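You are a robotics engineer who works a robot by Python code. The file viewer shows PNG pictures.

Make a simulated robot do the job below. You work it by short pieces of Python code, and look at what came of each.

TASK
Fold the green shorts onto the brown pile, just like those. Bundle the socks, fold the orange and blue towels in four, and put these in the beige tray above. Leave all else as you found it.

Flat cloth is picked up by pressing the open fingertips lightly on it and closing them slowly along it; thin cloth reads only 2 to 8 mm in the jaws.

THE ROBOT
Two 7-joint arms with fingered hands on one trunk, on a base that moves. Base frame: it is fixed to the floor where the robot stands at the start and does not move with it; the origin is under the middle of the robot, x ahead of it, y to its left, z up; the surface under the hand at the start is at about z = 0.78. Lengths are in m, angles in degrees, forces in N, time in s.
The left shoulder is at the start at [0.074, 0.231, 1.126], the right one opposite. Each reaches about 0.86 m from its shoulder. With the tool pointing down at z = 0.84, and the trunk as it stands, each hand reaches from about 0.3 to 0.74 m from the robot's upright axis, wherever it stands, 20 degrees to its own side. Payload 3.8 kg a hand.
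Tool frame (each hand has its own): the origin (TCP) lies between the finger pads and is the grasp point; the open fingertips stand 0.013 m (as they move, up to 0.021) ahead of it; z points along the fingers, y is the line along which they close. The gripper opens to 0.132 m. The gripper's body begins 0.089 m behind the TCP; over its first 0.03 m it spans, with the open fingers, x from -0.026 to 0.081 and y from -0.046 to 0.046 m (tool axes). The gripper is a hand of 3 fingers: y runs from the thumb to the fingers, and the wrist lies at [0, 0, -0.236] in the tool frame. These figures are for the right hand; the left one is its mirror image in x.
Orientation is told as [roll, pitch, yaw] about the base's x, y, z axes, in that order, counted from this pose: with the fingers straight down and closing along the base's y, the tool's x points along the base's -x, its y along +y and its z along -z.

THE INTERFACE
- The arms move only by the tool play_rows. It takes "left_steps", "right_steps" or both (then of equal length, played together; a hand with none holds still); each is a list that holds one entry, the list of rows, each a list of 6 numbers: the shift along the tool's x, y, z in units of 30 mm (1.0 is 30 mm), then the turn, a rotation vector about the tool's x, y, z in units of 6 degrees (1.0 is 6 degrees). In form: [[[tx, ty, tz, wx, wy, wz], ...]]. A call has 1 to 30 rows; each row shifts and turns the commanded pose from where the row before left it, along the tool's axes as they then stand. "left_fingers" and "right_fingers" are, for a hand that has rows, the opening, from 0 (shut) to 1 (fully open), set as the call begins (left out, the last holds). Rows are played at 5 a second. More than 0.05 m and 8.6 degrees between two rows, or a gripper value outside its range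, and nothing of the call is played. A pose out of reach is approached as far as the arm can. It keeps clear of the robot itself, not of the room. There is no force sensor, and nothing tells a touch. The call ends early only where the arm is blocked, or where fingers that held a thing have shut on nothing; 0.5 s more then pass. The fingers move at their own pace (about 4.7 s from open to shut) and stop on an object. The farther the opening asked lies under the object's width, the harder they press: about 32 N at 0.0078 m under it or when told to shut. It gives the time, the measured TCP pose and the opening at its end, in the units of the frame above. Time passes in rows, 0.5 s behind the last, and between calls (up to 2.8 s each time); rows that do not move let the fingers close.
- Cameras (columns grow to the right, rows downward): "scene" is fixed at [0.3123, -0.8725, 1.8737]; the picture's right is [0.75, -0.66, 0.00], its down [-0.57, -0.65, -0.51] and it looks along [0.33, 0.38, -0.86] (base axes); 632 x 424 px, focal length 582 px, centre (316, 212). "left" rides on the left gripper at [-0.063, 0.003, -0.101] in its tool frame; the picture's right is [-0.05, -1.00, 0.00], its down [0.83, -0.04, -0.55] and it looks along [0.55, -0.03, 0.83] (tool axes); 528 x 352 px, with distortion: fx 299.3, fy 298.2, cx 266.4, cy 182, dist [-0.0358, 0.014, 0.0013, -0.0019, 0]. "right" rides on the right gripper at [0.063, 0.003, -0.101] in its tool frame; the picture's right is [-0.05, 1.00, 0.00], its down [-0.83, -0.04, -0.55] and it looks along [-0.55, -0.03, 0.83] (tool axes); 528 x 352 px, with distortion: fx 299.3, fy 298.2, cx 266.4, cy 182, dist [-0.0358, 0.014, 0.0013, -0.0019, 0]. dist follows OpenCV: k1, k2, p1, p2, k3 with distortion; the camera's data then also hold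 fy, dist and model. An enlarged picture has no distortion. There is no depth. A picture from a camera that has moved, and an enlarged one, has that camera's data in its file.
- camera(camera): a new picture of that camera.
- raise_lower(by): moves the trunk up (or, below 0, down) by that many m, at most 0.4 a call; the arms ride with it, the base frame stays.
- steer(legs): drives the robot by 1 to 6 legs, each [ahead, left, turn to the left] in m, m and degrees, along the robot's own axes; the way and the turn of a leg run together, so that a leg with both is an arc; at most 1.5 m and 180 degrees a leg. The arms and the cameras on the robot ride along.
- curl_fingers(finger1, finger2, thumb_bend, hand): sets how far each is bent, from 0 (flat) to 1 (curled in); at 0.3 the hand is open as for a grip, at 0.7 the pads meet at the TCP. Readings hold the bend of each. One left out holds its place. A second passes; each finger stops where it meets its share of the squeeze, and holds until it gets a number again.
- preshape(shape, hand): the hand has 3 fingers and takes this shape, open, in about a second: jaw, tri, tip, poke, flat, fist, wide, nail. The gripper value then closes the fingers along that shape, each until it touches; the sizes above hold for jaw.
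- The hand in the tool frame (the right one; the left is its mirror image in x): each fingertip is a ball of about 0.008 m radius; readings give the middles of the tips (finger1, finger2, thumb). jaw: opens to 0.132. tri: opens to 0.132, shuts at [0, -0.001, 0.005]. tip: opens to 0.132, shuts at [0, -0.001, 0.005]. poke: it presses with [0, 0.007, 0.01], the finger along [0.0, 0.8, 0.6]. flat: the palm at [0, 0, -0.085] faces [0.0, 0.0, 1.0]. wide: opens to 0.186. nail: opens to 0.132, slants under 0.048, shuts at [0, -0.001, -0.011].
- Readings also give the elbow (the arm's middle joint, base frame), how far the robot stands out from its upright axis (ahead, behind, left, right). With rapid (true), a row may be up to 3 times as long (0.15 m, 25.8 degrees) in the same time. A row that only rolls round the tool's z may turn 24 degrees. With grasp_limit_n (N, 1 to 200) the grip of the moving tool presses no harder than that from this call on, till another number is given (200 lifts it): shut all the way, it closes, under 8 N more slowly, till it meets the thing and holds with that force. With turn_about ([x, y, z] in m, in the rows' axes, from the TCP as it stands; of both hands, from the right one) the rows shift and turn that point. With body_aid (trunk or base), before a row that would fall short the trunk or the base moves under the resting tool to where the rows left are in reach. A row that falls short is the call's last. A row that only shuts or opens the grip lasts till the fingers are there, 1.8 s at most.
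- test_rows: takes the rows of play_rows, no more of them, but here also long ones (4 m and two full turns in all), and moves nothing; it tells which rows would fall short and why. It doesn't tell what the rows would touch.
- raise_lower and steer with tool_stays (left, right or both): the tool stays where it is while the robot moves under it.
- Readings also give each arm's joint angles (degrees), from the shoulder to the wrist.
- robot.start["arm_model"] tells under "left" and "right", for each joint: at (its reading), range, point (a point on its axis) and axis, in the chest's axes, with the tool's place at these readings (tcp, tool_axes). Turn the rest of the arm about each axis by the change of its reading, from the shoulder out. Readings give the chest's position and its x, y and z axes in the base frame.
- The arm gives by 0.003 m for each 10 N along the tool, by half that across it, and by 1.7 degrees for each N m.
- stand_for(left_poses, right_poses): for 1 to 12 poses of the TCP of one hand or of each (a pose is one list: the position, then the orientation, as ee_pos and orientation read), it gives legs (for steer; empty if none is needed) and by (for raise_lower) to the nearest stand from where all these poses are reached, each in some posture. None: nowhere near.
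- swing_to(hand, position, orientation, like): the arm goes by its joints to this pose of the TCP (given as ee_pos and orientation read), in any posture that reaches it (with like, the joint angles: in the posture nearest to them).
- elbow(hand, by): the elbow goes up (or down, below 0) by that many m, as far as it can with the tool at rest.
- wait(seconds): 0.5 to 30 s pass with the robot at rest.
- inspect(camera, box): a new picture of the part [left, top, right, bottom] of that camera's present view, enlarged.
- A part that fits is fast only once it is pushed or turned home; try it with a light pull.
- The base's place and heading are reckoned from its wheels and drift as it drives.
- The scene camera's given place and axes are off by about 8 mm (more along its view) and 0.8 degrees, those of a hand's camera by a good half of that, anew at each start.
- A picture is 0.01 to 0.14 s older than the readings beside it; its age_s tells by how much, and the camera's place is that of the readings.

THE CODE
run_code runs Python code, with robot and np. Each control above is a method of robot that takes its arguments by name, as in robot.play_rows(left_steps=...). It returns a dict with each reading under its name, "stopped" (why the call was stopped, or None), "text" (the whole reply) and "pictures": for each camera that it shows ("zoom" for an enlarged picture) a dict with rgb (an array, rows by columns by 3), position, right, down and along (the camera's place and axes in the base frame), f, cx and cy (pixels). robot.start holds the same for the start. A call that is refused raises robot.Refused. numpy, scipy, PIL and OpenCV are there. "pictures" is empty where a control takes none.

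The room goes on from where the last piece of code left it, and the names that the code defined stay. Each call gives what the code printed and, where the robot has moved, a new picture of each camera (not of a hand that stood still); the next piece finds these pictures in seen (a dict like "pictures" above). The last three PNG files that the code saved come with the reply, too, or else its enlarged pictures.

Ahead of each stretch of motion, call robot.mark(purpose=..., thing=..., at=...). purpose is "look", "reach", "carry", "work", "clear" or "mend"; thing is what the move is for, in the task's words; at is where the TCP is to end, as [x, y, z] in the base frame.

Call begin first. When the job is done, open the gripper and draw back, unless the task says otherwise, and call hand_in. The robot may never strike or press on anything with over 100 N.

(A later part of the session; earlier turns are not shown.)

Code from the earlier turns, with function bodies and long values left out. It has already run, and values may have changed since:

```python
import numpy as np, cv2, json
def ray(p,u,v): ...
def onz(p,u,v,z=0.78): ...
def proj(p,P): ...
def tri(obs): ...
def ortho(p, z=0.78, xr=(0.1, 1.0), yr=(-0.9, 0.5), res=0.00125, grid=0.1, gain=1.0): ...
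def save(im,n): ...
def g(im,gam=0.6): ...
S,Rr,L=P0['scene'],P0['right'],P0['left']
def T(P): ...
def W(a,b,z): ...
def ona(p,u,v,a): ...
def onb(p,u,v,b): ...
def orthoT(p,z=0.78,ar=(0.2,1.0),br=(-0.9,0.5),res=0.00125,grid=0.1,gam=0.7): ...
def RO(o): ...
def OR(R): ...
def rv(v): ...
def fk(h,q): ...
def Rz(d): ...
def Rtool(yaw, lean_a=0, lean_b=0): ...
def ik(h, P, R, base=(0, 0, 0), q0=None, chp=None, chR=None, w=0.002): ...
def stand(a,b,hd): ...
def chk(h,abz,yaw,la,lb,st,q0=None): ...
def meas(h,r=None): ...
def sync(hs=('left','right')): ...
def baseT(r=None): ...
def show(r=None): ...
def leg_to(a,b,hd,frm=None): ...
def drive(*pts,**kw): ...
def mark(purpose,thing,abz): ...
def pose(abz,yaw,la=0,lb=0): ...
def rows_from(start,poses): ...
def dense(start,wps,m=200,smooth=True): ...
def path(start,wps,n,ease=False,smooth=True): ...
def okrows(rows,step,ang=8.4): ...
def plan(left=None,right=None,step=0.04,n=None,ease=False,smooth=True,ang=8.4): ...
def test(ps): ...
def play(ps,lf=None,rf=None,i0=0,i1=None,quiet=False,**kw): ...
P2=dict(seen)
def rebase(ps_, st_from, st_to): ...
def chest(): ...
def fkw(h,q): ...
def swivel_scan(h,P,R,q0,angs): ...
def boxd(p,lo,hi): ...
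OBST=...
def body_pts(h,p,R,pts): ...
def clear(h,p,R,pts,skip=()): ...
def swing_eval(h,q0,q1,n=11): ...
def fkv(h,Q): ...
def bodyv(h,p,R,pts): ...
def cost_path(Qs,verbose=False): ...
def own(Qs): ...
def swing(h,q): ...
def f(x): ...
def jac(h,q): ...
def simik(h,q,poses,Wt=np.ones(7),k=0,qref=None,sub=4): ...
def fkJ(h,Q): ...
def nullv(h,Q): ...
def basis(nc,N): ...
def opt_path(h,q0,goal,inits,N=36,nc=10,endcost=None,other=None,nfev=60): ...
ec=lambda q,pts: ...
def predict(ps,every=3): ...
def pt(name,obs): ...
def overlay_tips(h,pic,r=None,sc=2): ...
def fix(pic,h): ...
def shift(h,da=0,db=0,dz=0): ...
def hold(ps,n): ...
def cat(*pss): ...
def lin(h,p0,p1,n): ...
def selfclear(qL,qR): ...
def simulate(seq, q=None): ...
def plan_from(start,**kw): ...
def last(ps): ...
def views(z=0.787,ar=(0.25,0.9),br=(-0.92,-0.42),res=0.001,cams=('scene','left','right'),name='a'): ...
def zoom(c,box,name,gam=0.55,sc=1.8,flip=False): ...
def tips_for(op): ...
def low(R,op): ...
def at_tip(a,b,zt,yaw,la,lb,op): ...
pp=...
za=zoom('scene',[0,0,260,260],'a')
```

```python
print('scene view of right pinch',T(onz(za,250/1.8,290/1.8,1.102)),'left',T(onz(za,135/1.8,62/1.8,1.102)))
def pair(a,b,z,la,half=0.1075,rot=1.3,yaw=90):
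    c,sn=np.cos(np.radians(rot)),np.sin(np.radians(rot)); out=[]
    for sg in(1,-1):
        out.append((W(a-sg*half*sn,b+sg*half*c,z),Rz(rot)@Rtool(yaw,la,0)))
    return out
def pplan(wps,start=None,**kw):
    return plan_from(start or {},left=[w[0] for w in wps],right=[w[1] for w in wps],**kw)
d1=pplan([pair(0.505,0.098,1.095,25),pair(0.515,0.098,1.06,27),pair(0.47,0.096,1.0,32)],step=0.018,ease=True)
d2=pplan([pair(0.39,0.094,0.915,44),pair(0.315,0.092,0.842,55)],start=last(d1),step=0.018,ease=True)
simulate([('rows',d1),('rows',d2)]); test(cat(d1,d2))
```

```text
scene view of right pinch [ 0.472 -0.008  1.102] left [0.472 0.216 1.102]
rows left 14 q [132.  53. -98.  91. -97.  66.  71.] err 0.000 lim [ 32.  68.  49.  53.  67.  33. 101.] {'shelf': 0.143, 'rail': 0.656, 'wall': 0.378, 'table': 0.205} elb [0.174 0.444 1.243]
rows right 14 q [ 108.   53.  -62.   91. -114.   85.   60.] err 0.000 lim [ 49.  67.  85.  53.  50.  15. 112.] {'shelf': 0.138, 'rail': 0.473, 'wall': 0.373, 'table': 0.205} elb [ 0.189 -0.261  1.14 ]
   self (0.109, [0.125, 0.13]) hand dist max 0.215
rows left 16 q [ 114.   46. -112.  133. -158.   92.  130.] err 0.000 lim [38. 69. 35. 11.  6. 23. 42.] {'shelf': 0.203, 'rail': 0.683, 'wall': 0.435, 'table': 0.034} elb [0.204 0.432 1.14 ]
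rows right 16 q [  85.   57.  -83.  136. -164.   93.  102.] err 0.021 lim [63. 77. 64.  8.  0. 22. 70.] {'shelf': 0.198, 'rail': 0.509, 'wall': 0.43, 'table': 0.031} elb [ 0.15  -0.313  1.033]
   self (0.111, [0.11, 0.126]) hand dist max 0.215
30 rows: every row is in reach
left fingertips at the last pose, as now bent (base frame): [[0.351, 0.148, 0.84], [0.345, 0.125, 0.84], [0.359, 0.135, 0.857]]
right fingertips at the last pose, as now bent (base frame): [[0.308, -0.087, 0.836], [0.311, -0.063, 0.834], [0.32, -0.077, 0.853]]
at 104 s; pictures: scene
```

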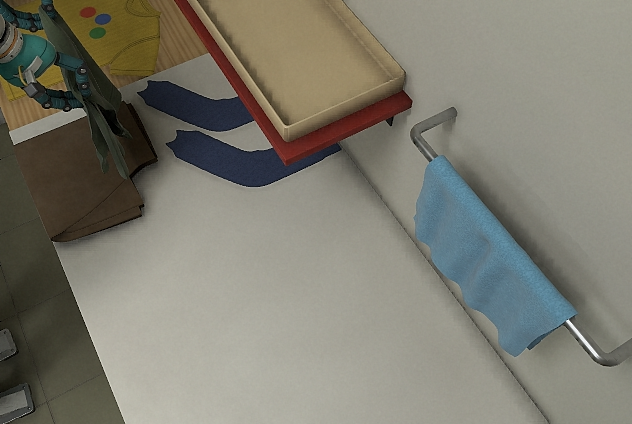

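```python
r=play(d1)
za=zoom('scene',[0,20,240,260],'a')
```

```text
t 107.3 stopped None base [-0.184  0.103  0.   ] chest [-0.1289, 0.1341, 1.1039]
  left tcp [0.467, 0.2023, 1.0003] dev mm [-0.6, -1.2, 0.3] ang 0.5 z [0.53, 0.0, -0.85] y [-0.85, -0.02, -0.53] open 0.0088 bend [0.74, 0.74, 0.62] 
     tips [[-0.0117, -0.0029, 0.0041], [0.0122, 0.0003, 0.0037], [0.0, -0.0201, 0.0026]] q [132.3, 53.4, -98.2, 91.1, -96.7, 66.0, 70.8] elb [0.173 0.444 1.243]
  right tcp [0.4713, -0.0091, 1.0003] dev mm [-1.1, 2.3, 0.3] ang 0.4 z [0.53, 0.01, -0.85] y [-0.85, -0.02, -0.53] open 0.0053 bend [0.71, 0.71, 0.65] 
     tips [[0.0122, 0.0042, 0.0055], [-0.0117, 0.006, 0.0055], [-0.0001, -0.0159, 0.0029]] q [107.9, 52.9, -61.8, 91.3, -113.2, 85.6, 59.7] elb [ 0.189 -0.259  1.14 ]
at 108 s; pictures: scene, right, left, a.png
```

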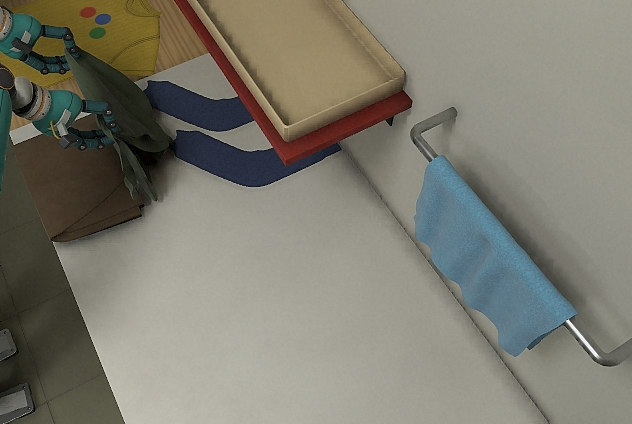

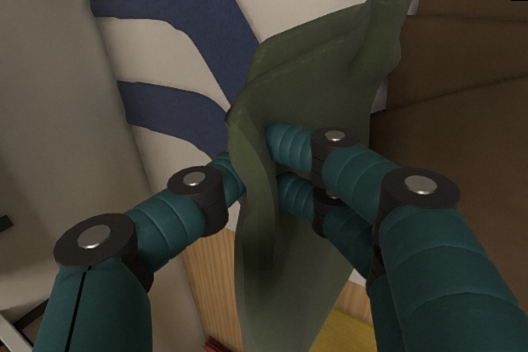

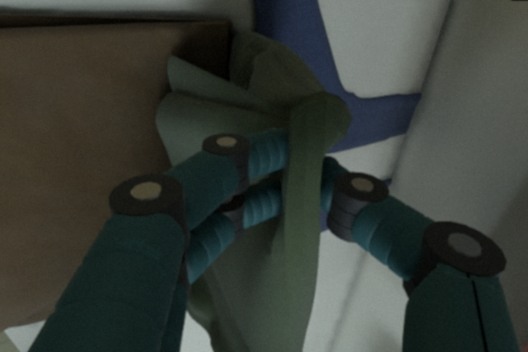

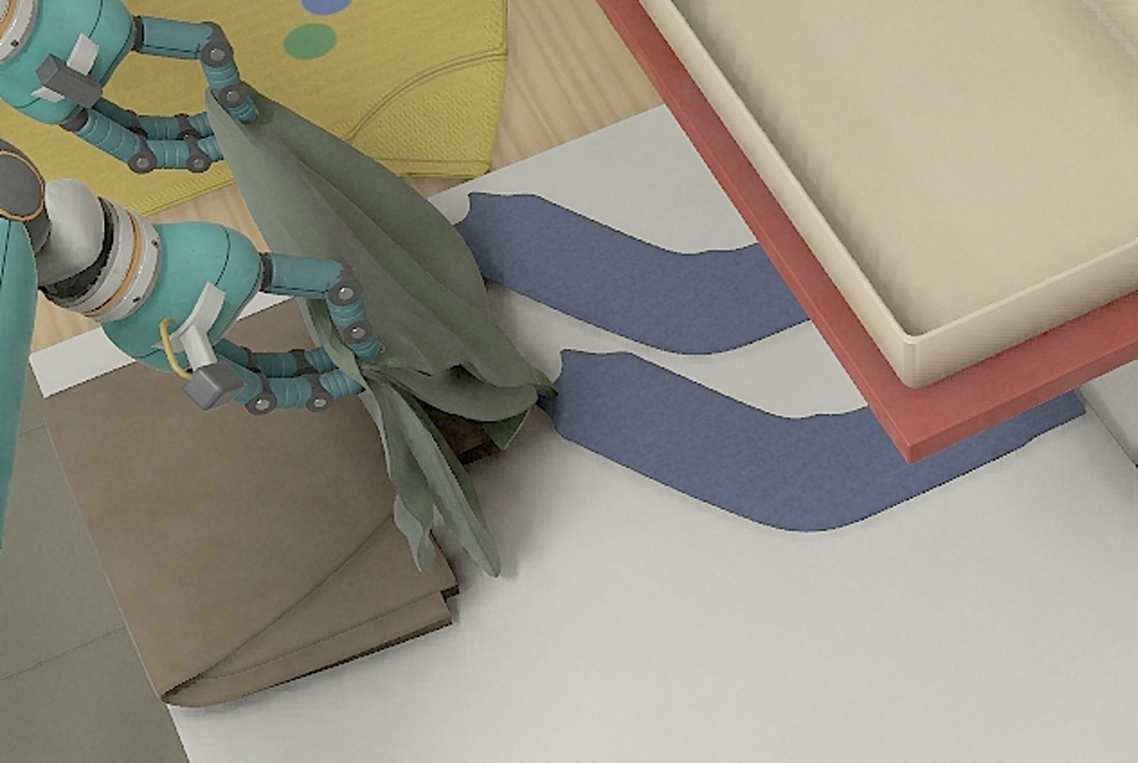

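```python
d2=pplan([pair(0.405,0.096,0.99,38),pair(0.35,0.095,0.92,45),pair(0.318,0.094,0.845,48)],step=0.018,ease=True)
simulate([('rows',d2)])
r=play(d2)
za=zoom('scene',[0,20,240,260],'a')
```

```text
rows left 19 q [ 118.   49. -111.  132. -148.   83.  126.] err 0.000 lim [35. 72. 36. 12. 16. 32. 46.] {'shelf': 0.204, 'rail': 0.684, 'wall': 0.437, 'table': 0.043} elb [0.198 0.443 1.163]
rows right 19 q [  85.   58.  -76.  135. -157.   91.   97.] err 0.000 lim [63. 77. 71.  9.  7. 24. 75.] {'shelf': 0.2, 'rail': 0.51, 'wall': 0.432, 'table': 0.04} elb [ 0.15  -0.314  1.038]
   self (0.111, [0.12, 0.135]) hand dist max 0.215
t 112.6 stopped None base [-0.184  0.103  0.   ] chest [-0.1296, 0.134, 1.1053]
  left tcp [0.3153, 0.2006, 0.8463] dev mm [-0.3, -0.8, 1.3] ang 0.4 z [0.74, 0.01, -0.67] y [-0.67, -0.01, -0.74] open 0.0088 bend [0.74, 0.74, 0.62] 
     tips [[-0.0117, -0.0029, 0.0041], [0.0123, -0.0013, 0.0024], [0.0, -0.0201, 0.0026]] q [117.6, 49.4, -109.9, 132.2, -148.1, 82.8, 125.7] elb [0.197 0.446 1.163]
  right tcp [0.3199, -0.0118, 0.8464] dev mm [-0.5, 1.7, 1.4] ang 0.3 z [0.74, 0.02, -0.67] y [-0.67, -0.01, -0.74] open 0.0053 bend [0.72, 0.71, 0.65] 
     tips [[0.0122, 0.0042, 0.0055], [-0.0118, 0.0049, 0.0053], [-0.0001, -0.0159, 0.0029]] q [84.6, 57.5, -75.4, 134.5, -157.4, 90.5, 96.5] elb [ 0.149 -0.314  1.037]
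at 113 s; pictures: scene, right, left, a.png
```

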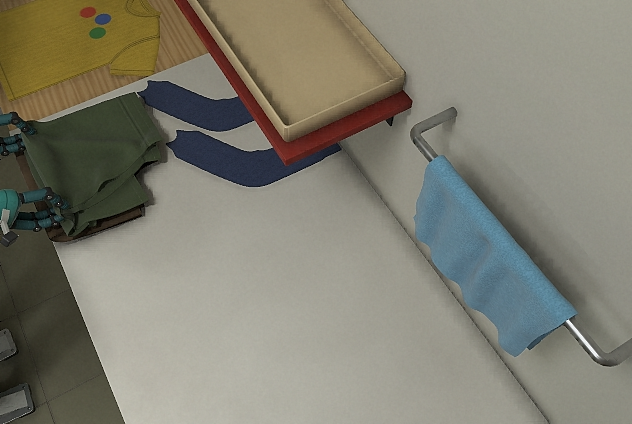

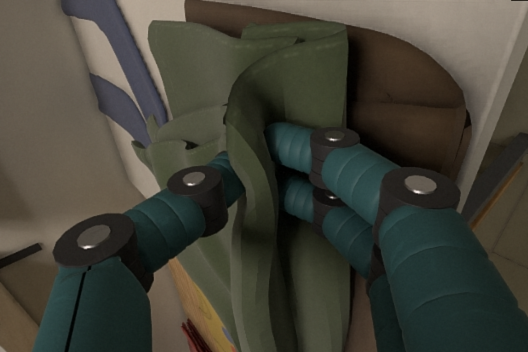

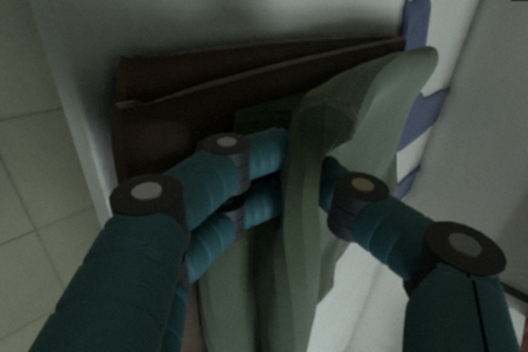

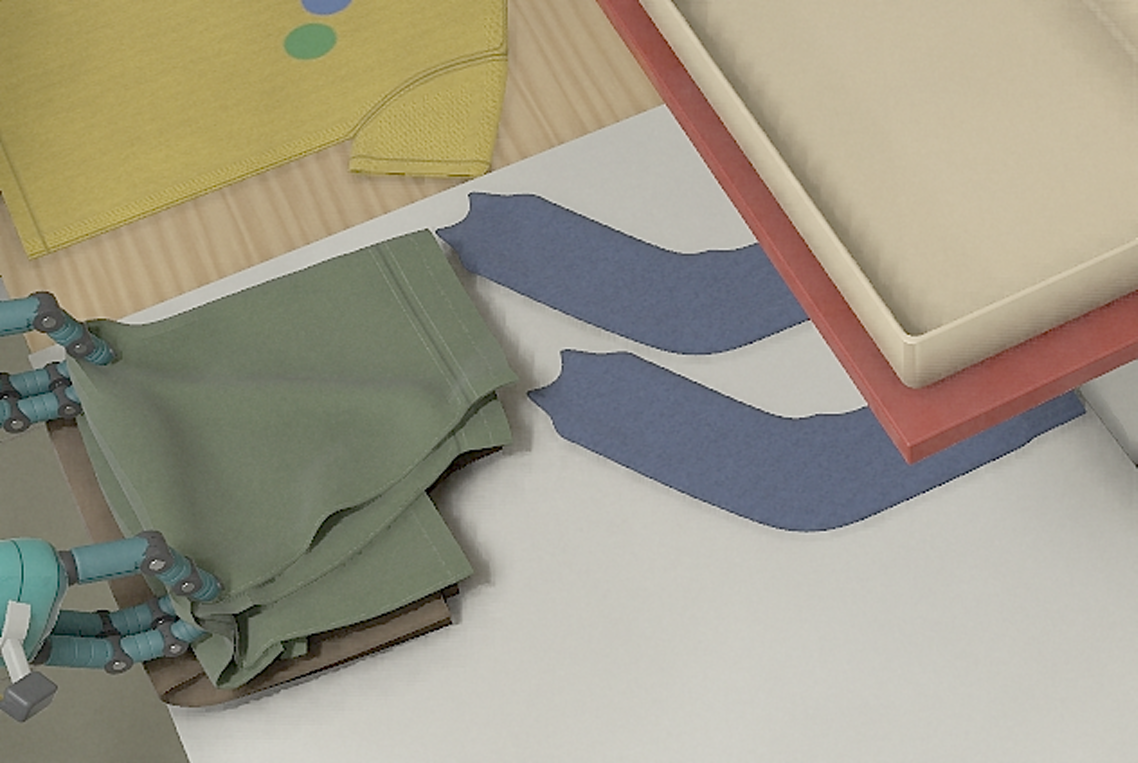

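```python
za=zoom('scene',[30,170,170,260],'a',gam=0.5);zb=zoom('right',[120,0,480,200],'b',gam=0.5)
zs=robot.inspect(camera='scene',box=[0,70,200,250])['pictures']['zoom']
save(orthoT(zs,z=0.812,ar=(0.24,0.62),br=(-0.1,0.32),res=0.0005,grid=0.05,gam=0.5),'c')
```

```text
at 117 s; pictures: a.png, b.png, c.png
```

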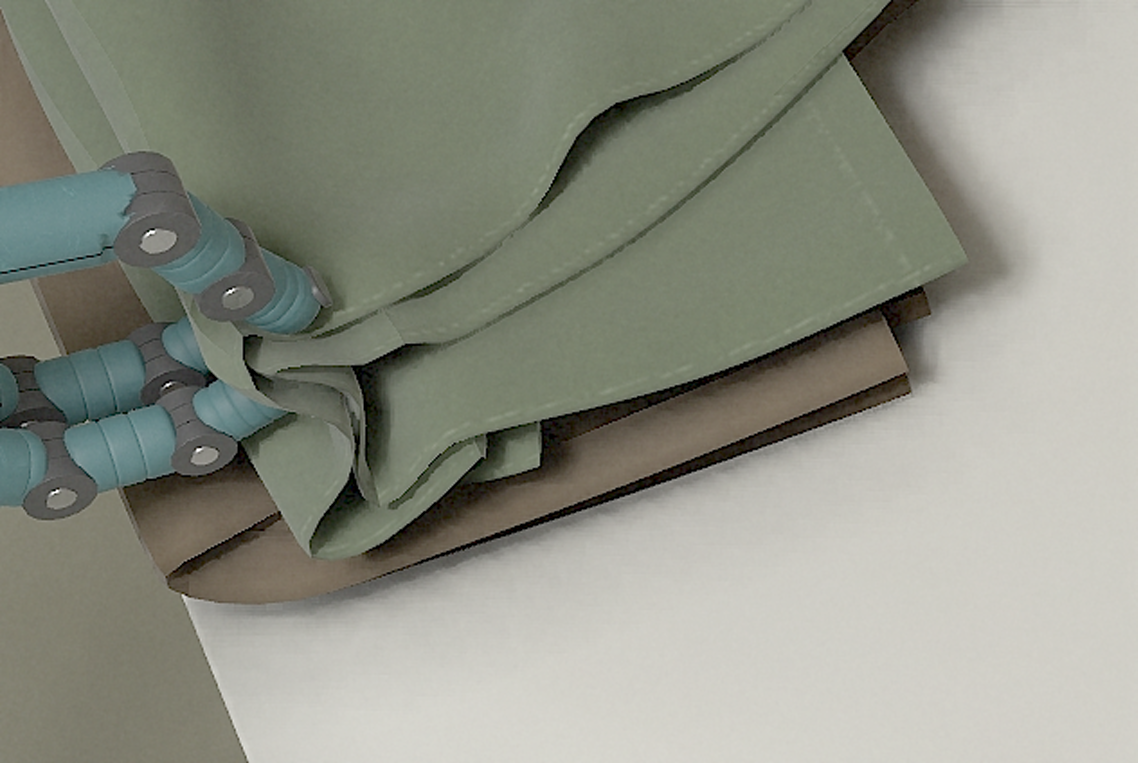

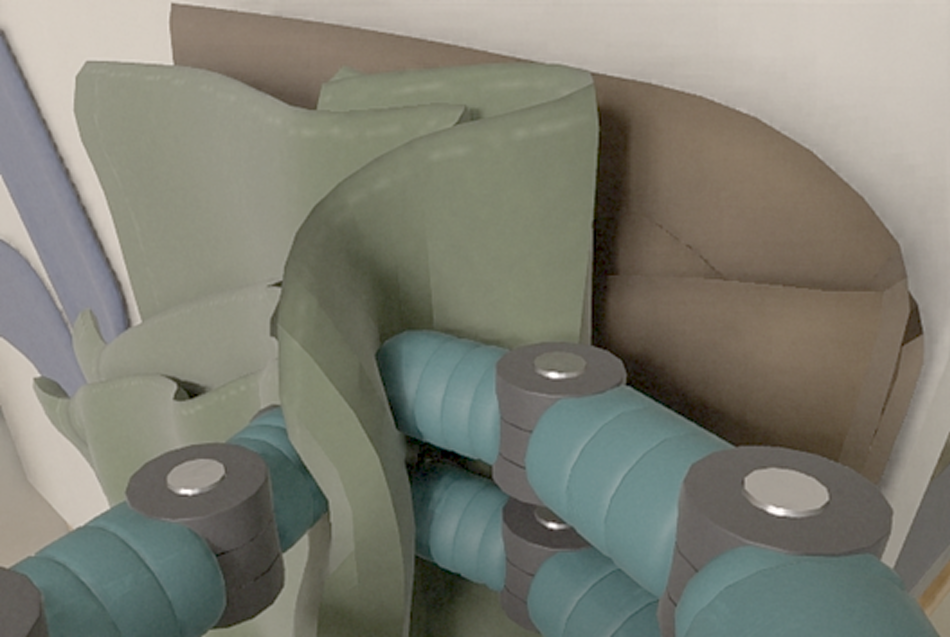

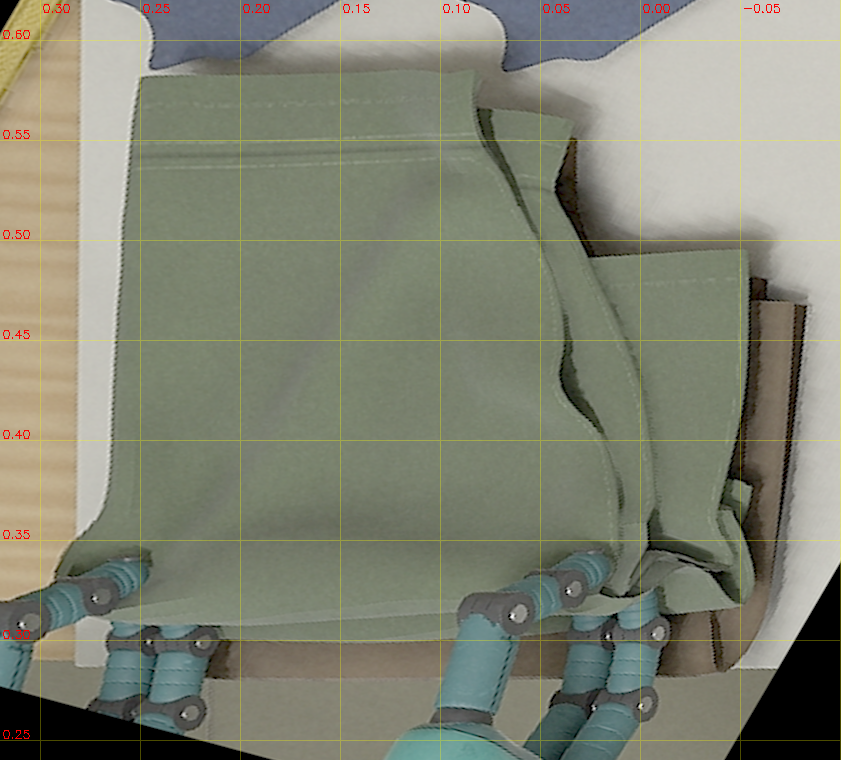

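```python
print('inner corner',T(onz(fix(seen['left'],'left'),236,110,0.81)))
mark('mend','green shorts',(0.30,-0.02,0.83))
e1=pplan([pair(0.345,0.092,0.915,47),pair(0.405,0.089,0.98,42),pair(0.455,0.087,0.975,40),pair(0.43,0.087,0.94,42)],step=0.02,ease=True)
simulate([('rows',e1)])
r=play(e1)
za=zoom('scene',[0,60,220,260],'a',gam=0.5)
```

```text
inner corner [0.332 0.214 0.81 ]
rows left 20 q [ 128.   54. -103.  110. -122.   66.   97.] err 0.000 lim [37. 73. 37. 12. 17. 32. 47.] {'shelf': 0.225, 'rail': 0.685, 'wall': 0.454, 'table': 0.048} elb [0.178 0.454 1.223]
rows right 20 q [  97.   59.  -65.  112. -131.   81.   76.] err 0.000 lim [68. 81. 72.  9.  8. 24. 76.] {'shelf': 0.22, 'rail': 0.516, 'wall': 0.449, 'table': 0.046} elb [ 0.166 -0.303  1.102]
   self (0.111, [0.12, 0.136]) hand dist max 0.215
t 121.5 stopped None base [-0.184  0.103  0.   ] chest [-0.1294, 0.1341, 1.1052]
  left tcp [0.4273, 0.1935, 0.9421] dev mm [-0.2, -1.0, 2.1] ang 0.4 z [0.67, 0.01, -0.74] y [-0.74, -0.01, -0.67] open 0.0088 bend [0.74, 0.74, 0.62] 
     tips [[-0.0117, -0.0029, 0.0041], [0.0123, -0.0013, 0.0024], [0.0, -0.0201, 0.0026]] q [128.3, 54.3, -102.8, 110.2, -121.8, 65.4, 97.3] elb [0.177 0.455 1.225]
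  right tcp [0.4315, -0.0183, 0.9414] dev mm [-0.9, 2.2, 1.4] ang 0.1 z [0.67, 0.02, -0.74] y [-0.74, -0.02, -0.67] open 0.0053 bend [0.72, 0.71, 0.65] 
     tips [[0.0122, 0.0042, 0.0055], [-0.0118, 0.0049, 0.0053], [0.0001, -0.0158, 0.0038]] q [97.6, 58.9, -64.8, 112.2, -130.8, 81.1, 75.8] elb [ 0.168 -0.301  1.103]
at 122 s; pictures: scene, right, left, a.png
```

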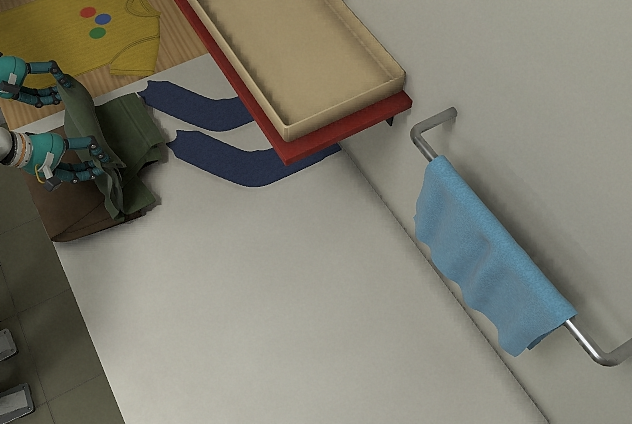

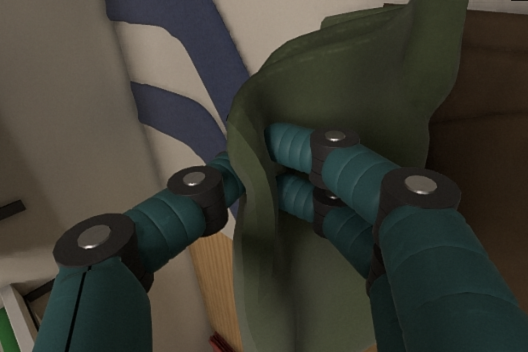

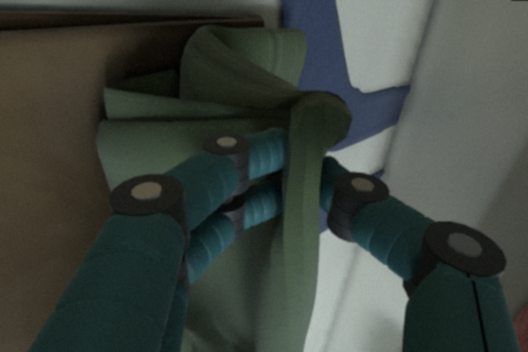

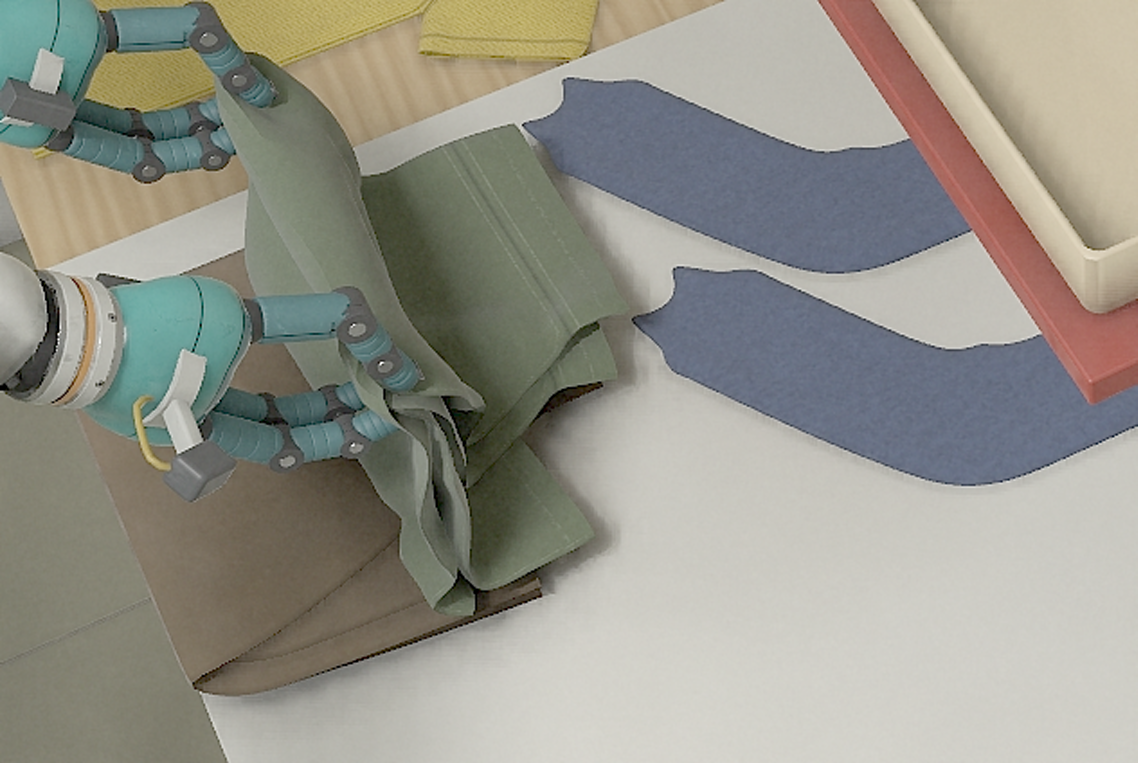

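```python
mark('carry','green shorts',(0.295,-0.02,0.835))
e2=pplan([pair(0.36,0.087,0.888,45),pair(0.294,0.087,0.838,47)],step=0.018,ease=True)
simulate([('rows',e2)])
r=play(e2)
za=zoom('scene',[0,60,220,260],'a',gam=0.5)
zs=robot.inspect(camera='scene',box=[0,70,200,250])['pictures']['zoom']
save(orthoT(zs,z=0.812,ar=(0.24,0.62),br=(-0.1,0.32),res=0.0005,grid=0.05,gam=0.5),'c')
```

```text
rows left 13 q [ 116.   47. -110.  135. -148.   87.  129.] err 0.000 lim [42. 70. 37.  9. 16. 28. 43.] {'shelf': 0.268, 'rail': 0.704, 'wall': 0.487, 'table': 0.043} elb [0.202 0.433 1.153]
rows right 13 q [  82.   58.  -76.  138. -159.   93.   97.] err 0.000 lim [73. 81. 71.  6.  5. 22. 75.] {'shelf': 0.263, 'rail': 0.54, 'wall': 0.482, 'table': 0.043} elb [ 0.141 -0.322  1.028]
   self (0.111, [0.101, 0.122]) hand dist max 0.215
t 125.1 stopped None base [-0.184  0.103  0.   ] chest [-0.129, 0.1343, 1.1043]
  left tcp [0.2927, 0.194, 0.8396] dev mm [1.1, -0.5, 1.6] ang 0.2 z [0.73, 0.01, -0.68] y [-0.68, -0.02, -0.73] open 0.0088 bend [0.74, 0.74, 0.62] 
     tips [[-0.0117, -0.0029, 0.0041], [0.0123, -0.0013, 0.0024], [0.0, -0.0201, 0.0026]] q [117.0, 46.8, -109.8, 134.7, -147.7, 86.7, 128.9] elb [0.202 0.434 1.156]
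  right tcp [0.2961, -0.0187, 0.8398] dev mm [-0.3, 1.7, 1.8] ang 0.4 z [0.73, 0.02, -0.68] y [-0.68, -0.02, -0.73] open 0.0053 bend [0.72, 0.71, 0.65] 
     tips [[0.0122, 0.0042, 0.0055], [-0.0118, 0.0049, 0.0053], [0.0001, -0.0158, 0.0038]] q [83.0, 58.5, -76.1, 138.6, -158.4, 92.9, 97.9] elb [ 0.143 -0.321  1.031]
at 125 s; pictures: scene, right, left, a.png, c.png
```

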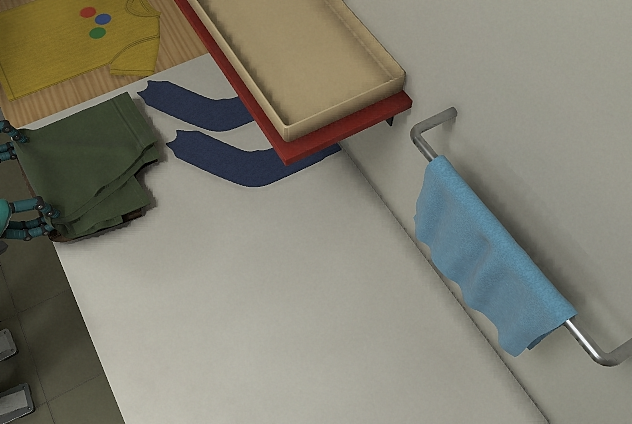

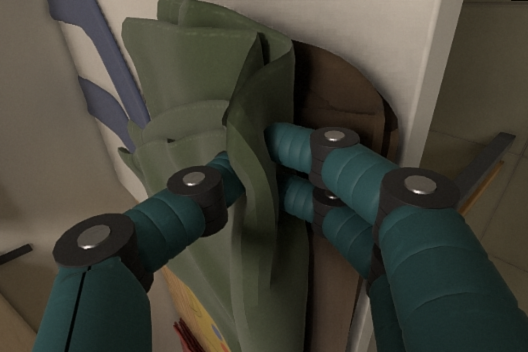

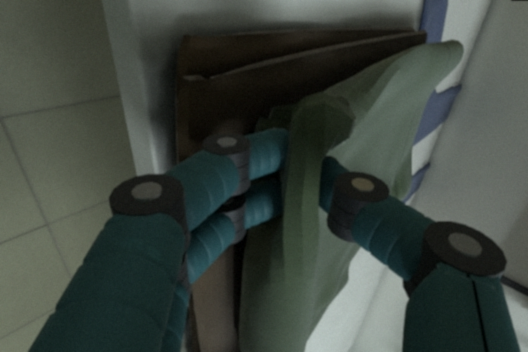

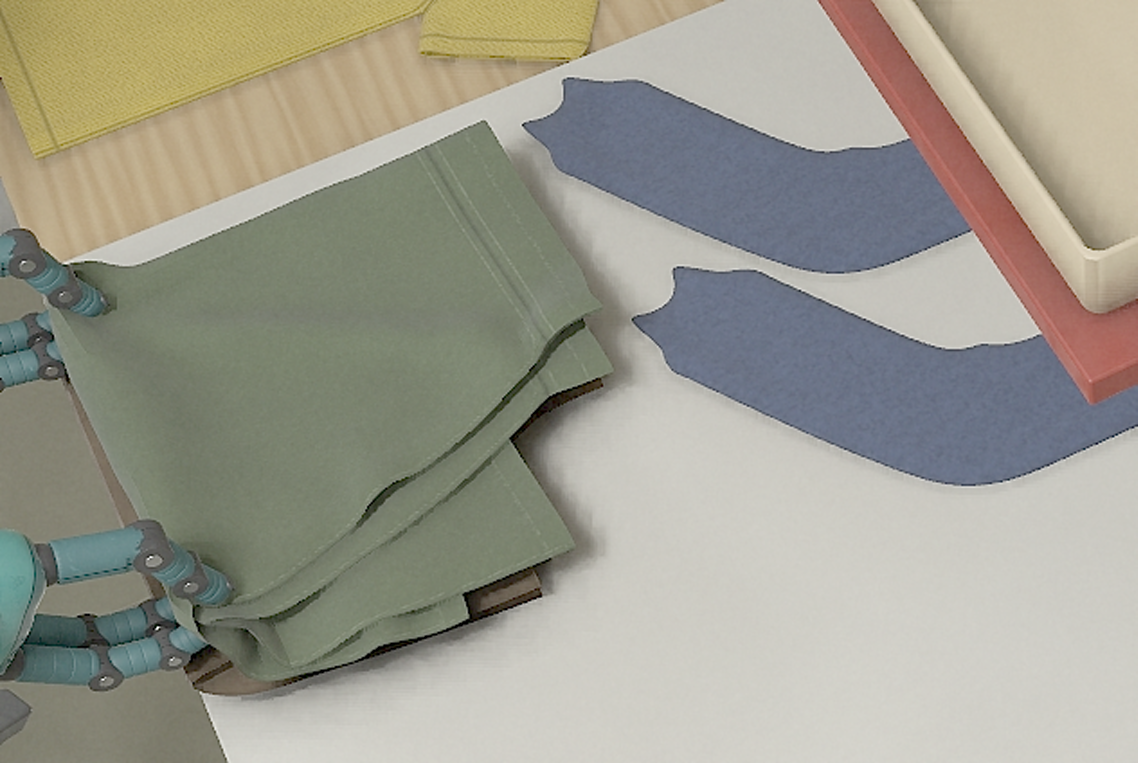

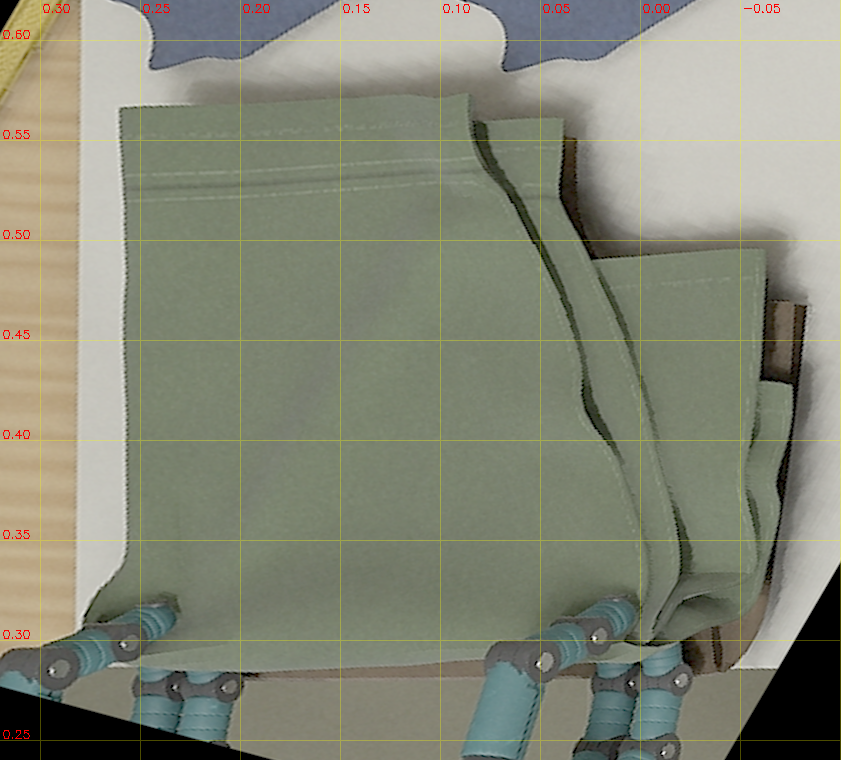

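```python
w0=pair(0.289,0.087,0.837,45)
pre={'left':[w0[0]],'right':[w0[1]]}
r=play(hold(pre,0),quiet=True)
mark('clear','green shorts',(0.27,-0.03,0.95))
w1=pair(0.288,0.087,0.843,42)
o1_=pplan([w1],n=4)
o2_=pplan([pair(0.262,0.087,0.858,33),pair(0.26,0.087,0.90,22),pair(0.33,0.087,0.98,8)],start=last(o1_),step=0.025)
simulate([('rows',o1_),('rows',o2_)])
r=play(cat(o1_,o2_),lf=0.055,rf=0.055)
za=zoom('scene',[0,60,220,260],'a',gam=0.5)
```

```text
rows left 4 q [ 119.   49. -108.  135. -141.   83.  126.] err 0.000 lim [51. 71. 38.  9. 20. 30. 44.] {'shelf': 0.428, 'rail': 0.795, 'wall': 0.623, 'table': 0.043} elb [0.198 0.441 1.167]
rows right 4 q [  85.   59.  -73.  138. -150.   92.   97.] err 0.000 lim [85. 82. 72.  5. 10. 22. 75.] {'shelf': 0.423, 'rail': 0.652, 'wall': 0.618, 'table': 0.043} elb [ 0.145 -0.322  1.041]
   self (0.111, [0.1, 0.121]) hand dist max 0.215
rows left 12 q [131.  57. -92. 102. -76.  80.  72.] err 0.000 lim [39. 73. 41.  7. 28. 33. 47.] {'shelf': 0.313, 'rail': 0.738, 'wall': 0.542, 'table': 0.052} elb [0.166 0.462 1.244]
rows right 12 q [105.  57. -57. 103. -91. 101.  68.] err 0.000 lim [65. 80. 75.  4. 20. 14. 75.] {'shelf': 0.308, 'rail': 0.582, 'wall': 0.537, 'table': 0.052} elb [ 0.177 -0.283  1.137]
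   self (0.111, [0.094, 0.115]) hand dist max 0.215
t 129.4 stopped None base [-0.184  0.103  0.   ] chest [-0.1294, 0.1342, 1.1046]
  left tcp [0.3268, 0.1952, 0.9808] dev mm [-0.8, 0.8, 0.8] ang 0.1 z [0.14, 0.0, -0.99] y [-0.99, -0.02, -0.14] open 0.0556 bend [0.53, 0.53, 0.53] 
     tips [[-0.0117, 0.0363, 0.0046], [0.0118, 0.0362, 0.0048], [-0.0008, -0.037, 0.0041]] q [131.3, 56.9, -91.8, 101.8, -75.7, 79.6, 72.1] elb [0.166 0.463 1.244]
  right tcp [0.3313, -0.0192, 0.9808] dev mm [-1.2, 1.2, 0.8] ang 0.2 z [0.14, 0.01, -0.99] y [-0.99, -0.02, -0.14] open 0.056 bend [0.53, 0.53, 0.53] 
     tips [[0.0124, 0.0356, 0.004], [-0.0118, 0.0356, 0.0049], [0.0004, -0.0365, 0.0043]] q [104.7, 56.8, -55.9, 103.2, -90.9, 101.7, 67.8] elb [ 0.177 -0.282  1.135]
at 129 s; pictures: scene, right, left, a.png
```

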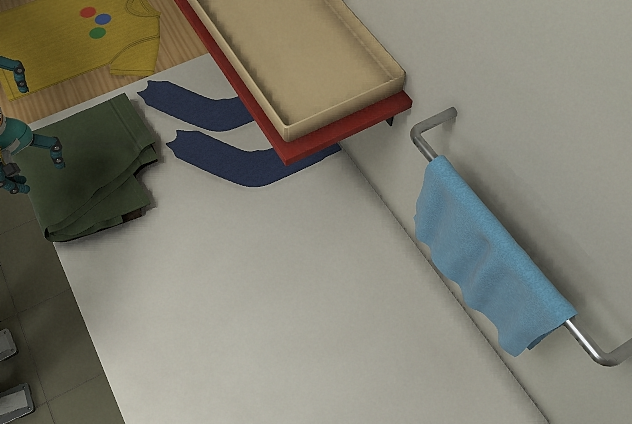

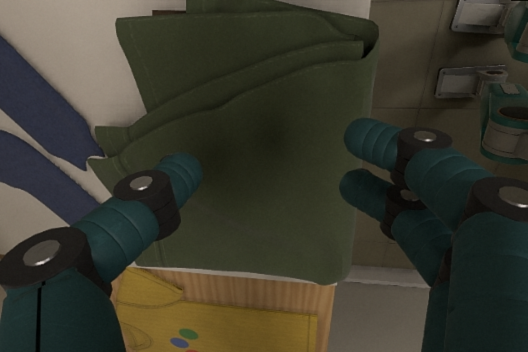

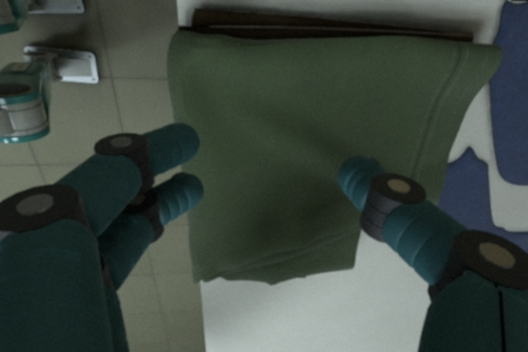

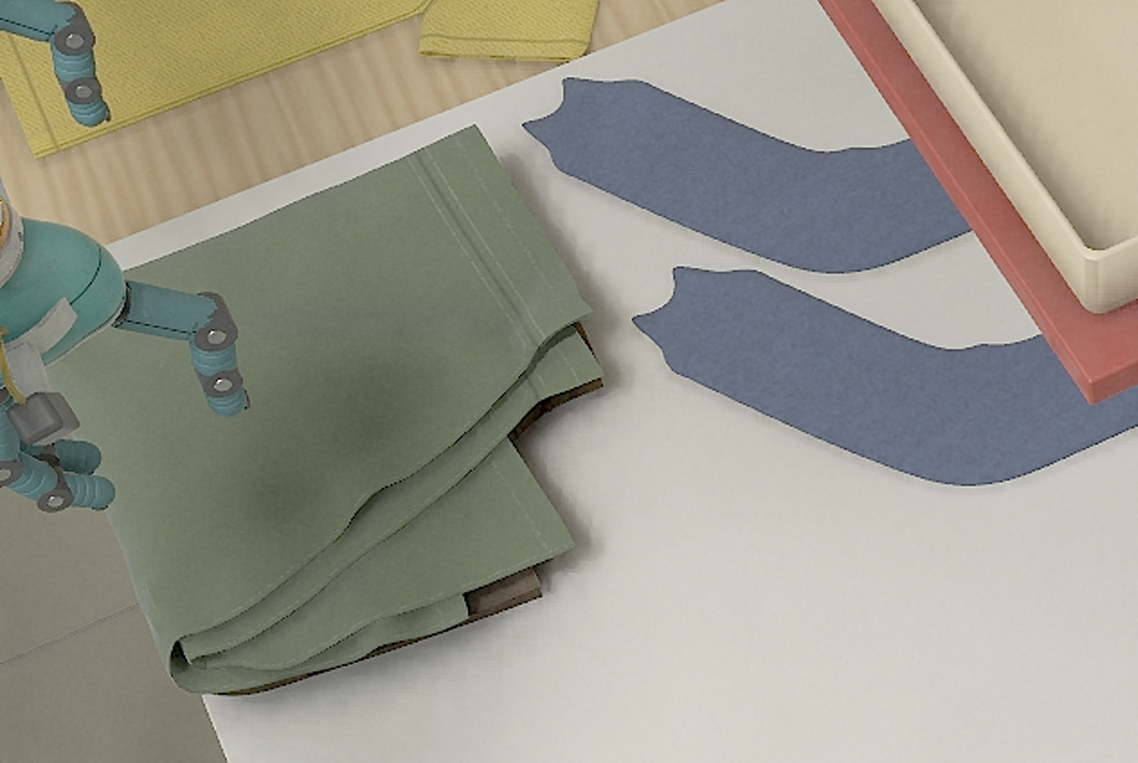

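```python
mark('reach','socks',(0.728,-0.075,0.795))
save(np.hstack([orthoT(S,z=0.781,ar=(0.55,0.96),br=(-0.17,0.33),res=0.0008,grid=0.05,gam=0.55),orthoT(fix(P2['right'],'right'),z=0.781,ar=(0.55,0.96),br=(-0.17,0.33),res=0.0008,grid=0.05,gam=0.55)]),'a')
r=drive((0.07,-0.09,0))
```

```text
[[0.25436281165946895, -0.1931164568680247, 0.0]]
t 131.8 stopped None base [ 0.069 -0.088  0.2  ] chest [0.0816, -0.1027, 1.1047]
  left tcp [0.579, 0.0045, 0.9811] dev mm [0.0, 0.0, 0.0] ang 0.0 z [0.14, 0.0, -0.99] y [-0.99, -0.02, -0.14] open 0.0556 bend [0.53, 0.53, 0.53] 
     tips [[-0.0117, 0.0363, 0.0046], [0.0118, 0.0362, 0.0048], [-0.0008, -0.037, 0.0041]] q [131.3, 56.9, -91.9, 101.9, -75.8, 79.6, 72.2] elb [0.418 0.271 1.245]
  right tcp [0.5838, -0.2102, 0.9813] dev mm [0.0, 0.0, 0.0] ang 0.0 z [0.14, 0.01, -0.99] y [-0.99, -0.03, -0.14] open 0.056 bend [0.53, 0.53, 0.53] 
     tips [[0.0124, 0.0356, 0.004], [-0.0118, 0.0356, 0.0049], [0.0004, -0.0365, 0.0043]] q [104.7, 56.8, -55.9, 103.3, -91.0, 101.7, 67.9] elb [ 0.432 -0.474  1.135]
at 132 s; pictures: scene, right, left, a.png
```

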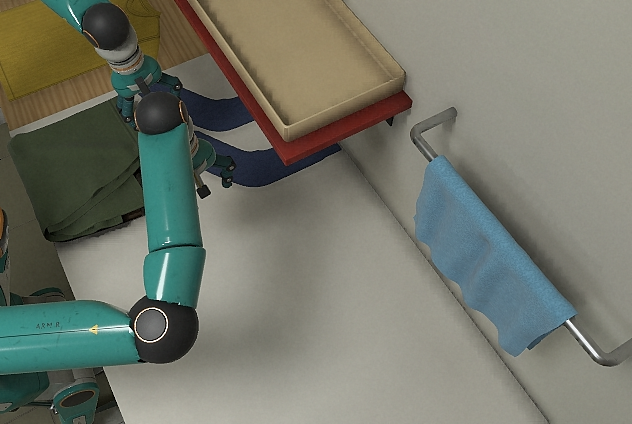

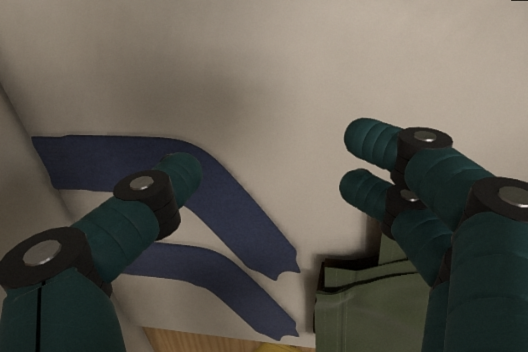

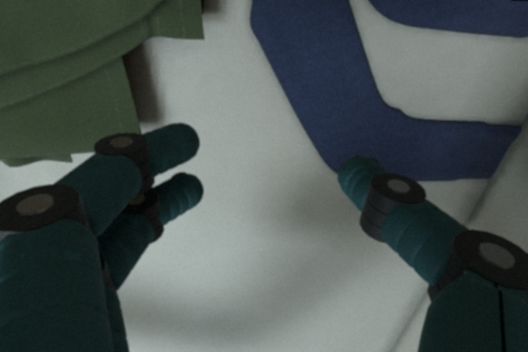

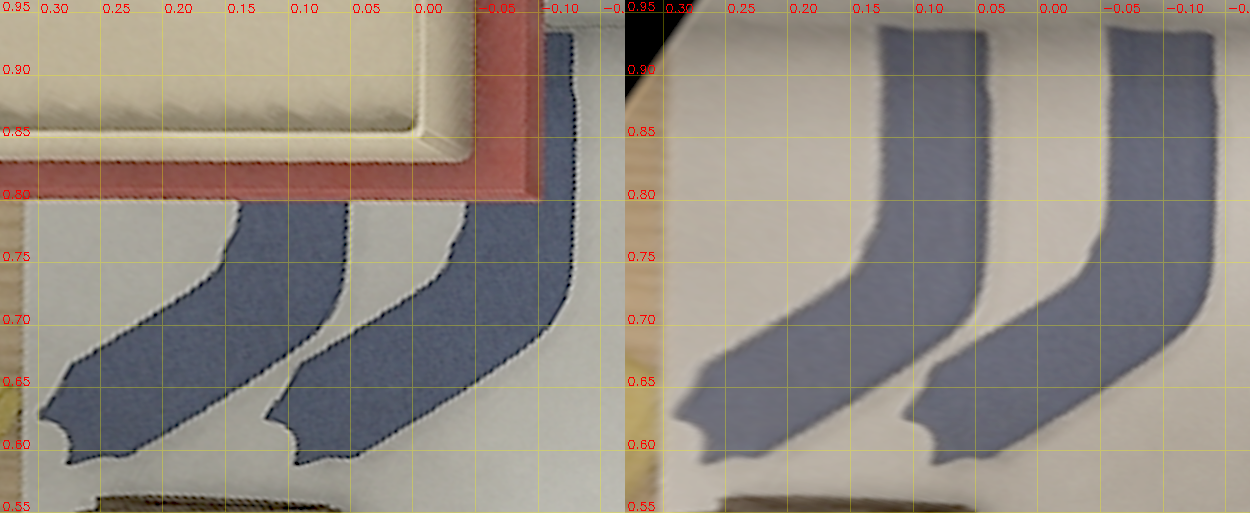

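```python
views(z=0.781,ar=(0.55,0.96),br=(-0.17,0.33),res=0.0008,cams=('left','right'))
```

```text
at 132 s; pictures: a.png
```

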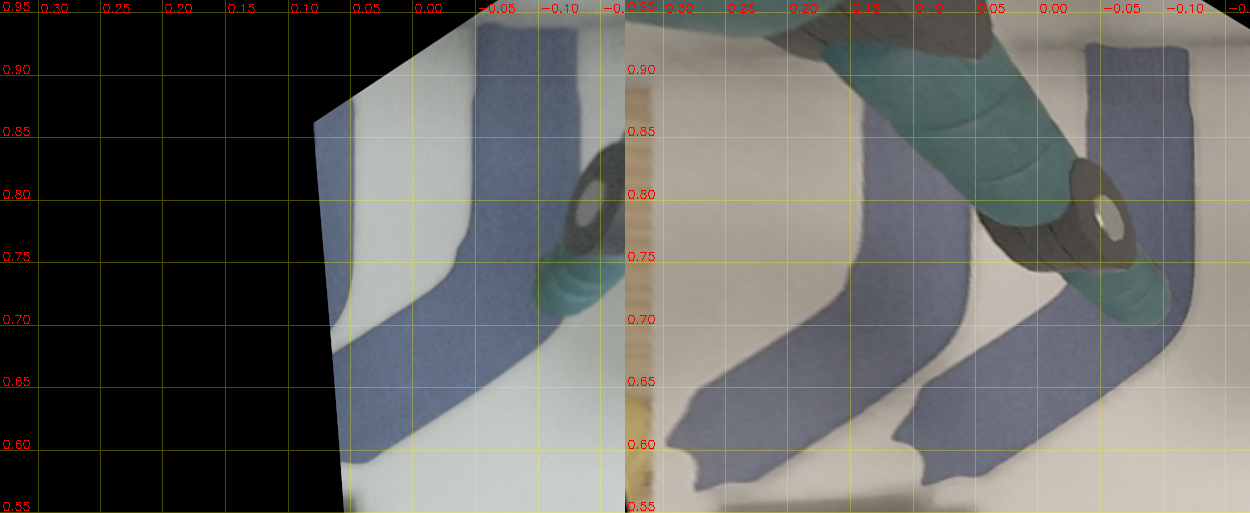

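```python
def body_pts(h,p,R,pts):
    sg=1 if h=='right' else -1; out=[]
    for u in np.linspace(0,1,5): out.append((pts[1]+(pts[3]-pts[1])*u,0.052))
    for u in np.linspace(0,1,8): out.append((pts[3]+(pts[5]-pts[3])*u,0.042))
    for zz in(-0.18,-0.12): out.append((p+R[:,2]*zz,0.05))
    out.append((p+R@np.array([sg*0.063,0,-0.105]),0.022))
    for yy in(-0.04,0.04): out.append((p+R@np.array([0,yy,-0.05]),0.022))
    out.append((p,0.013))
    return np.array([o[0] for o in out]),np.array([o[1] for o in out])
OBST['shelf']=((0.698,-0.31,1.10),(0.95,0.30,1.17)); OBST['wall']=((0.93,-3,0),(2,3,3))
pp=plan(left=[pose((0.65,0.07,0.87),68,16),pose((0.722,0.097,0.812),60,8)],right=[pose((0.65,-0.115,0.87),68,16),pose((0.716,-0.078,0.812),60,8)],step=0.025,ease=True)
simulate([('rows',pp)]); test(pp)
```

```text
rows left 13 q [110.  48. -96.  67. -82.  66.  12.] err 0.000 lim [ 40.  71.  49.  40.  71.  36. 102.] {'shelf': 0.011, 'rail': 0.451, 'wall': 0.159, 'table': 0.019} elb [0.451 0.257 1.13 ]
rows right 13 q [ 103.   19.  -66.   47. -109.   83.   79.] err 0.000 lim [66. 42. 81. 41. 52. 14. 80.] {'shelf': 0.013, 'rail': 0.284, 'wall': 0.165, 'table': 0.019} elb [ 0.463 -0.28   1.059]
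   self (0.071, [0.143, 0.09]) hand dist max 0.212
13 rows: every row is in reach
left fingertips at the last pose, as now bent (base frame): [[0.709, -0.011, 0.803], [0.694, -0.029, 0.801], [0.756, -0.067, 0.812]]
right fingertips at the last pose, as now bent (base frame): [[0.655, -0.2, 0.801], [0.67, -0.181, 0.803], [0.717, -0.238, 0.811]]
at 132 s; pictures: scene
```

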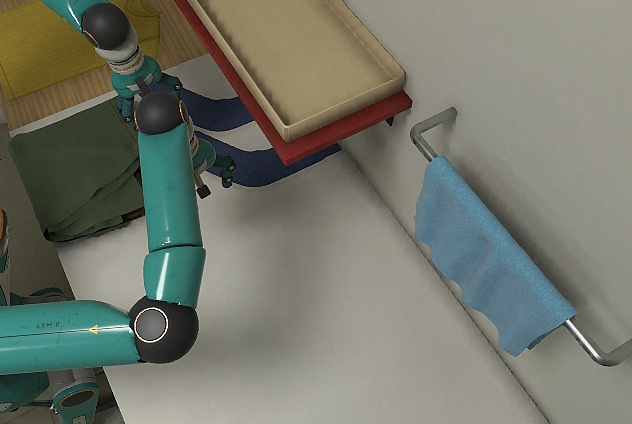

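```python
pp=plan(left=[pose((0.65,0.07,0.87),68,18),pose((0.718,0.097,0.816),60,15)],right=[pose((0.65,-0.115,0.87),68,18),pose((0.712,-0.078,0.816),60,15)],step=0.025,ease=True)
simulate([('rows',pp)])
r=play(pp,lf=0.045,rf=0.045)
views(z=0.781,ar=(0.6,0.85),br=(-0.17,0.2),res=0.0006,cams=('left','right'))
```

```text
rows left 13 q [112.  53. -98.  78. -90.  60.  21.] err 0.000 lim [ 40.  76.  48.  39.  68.  37. 101.] {'shelf': 0.027, 'rail': 0.451, 'wall': 0.169, 'table': 0.023} elb [0.441 0.279 1.142]
rows right 13 q [ 101.   24.  -67.   61. -115.   82.   88.] err 0.000 lim [66. 47. 80. 41. 49. 14. 78.] {'shelf': 0.031, 'rail': 0.284, 'wall': 0.175, 'table': 0.023} elb [ 0.465 -0.312  1.053]
   self (0.071, [0.148, 0.102]) hand dist max 0.212
t 134.9 stopped None base [ 0.069 -0.088  0.2  ] chest [0.0831, -0.1041, 1.1036]
  left tcp [0.7192, 0.0959, 0.8154] dev mm [1.2, -1.1, -0.6] ang 0.2 z [0.26, -0.0, -0.97] y [-0.84, 0.5, -0.22] open 0.0448 bend [0.56, 0.56, 0.56] 
     tips [[-0.012, 0.0301, 0.0054], [0.0119, 0.0294, 0.0057], [0.0001, -0.0317, 0.0038]] q [111.5, 53.3, -97.8, 78.3, -90.4, 60.1, 21.6] elb [0.443 0.279 1.14 ]
  right tcp [0.7131, -0.0786, 0.8155] dev mm [1.1, -0.6, -0.5] ang 0.2 z [0.26, -0.0, -0.97] y [-0.84, 0.5, -0.22] open 0.0448 bend [0.57, 0.56, 0.57] 
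     tips [[0.0122, 0.0305, 0.0045], [-0.0119, 0.0306, 0.0062], [0.0001, -0.0322, 0.0041]] q [100.9, 24.3, -66.3, 61.0, -115.1, 82.0, 87.8] elb [ 0.466 -0.312  1.051]
at 135 s; pictures: scene, right, left, a.png
```

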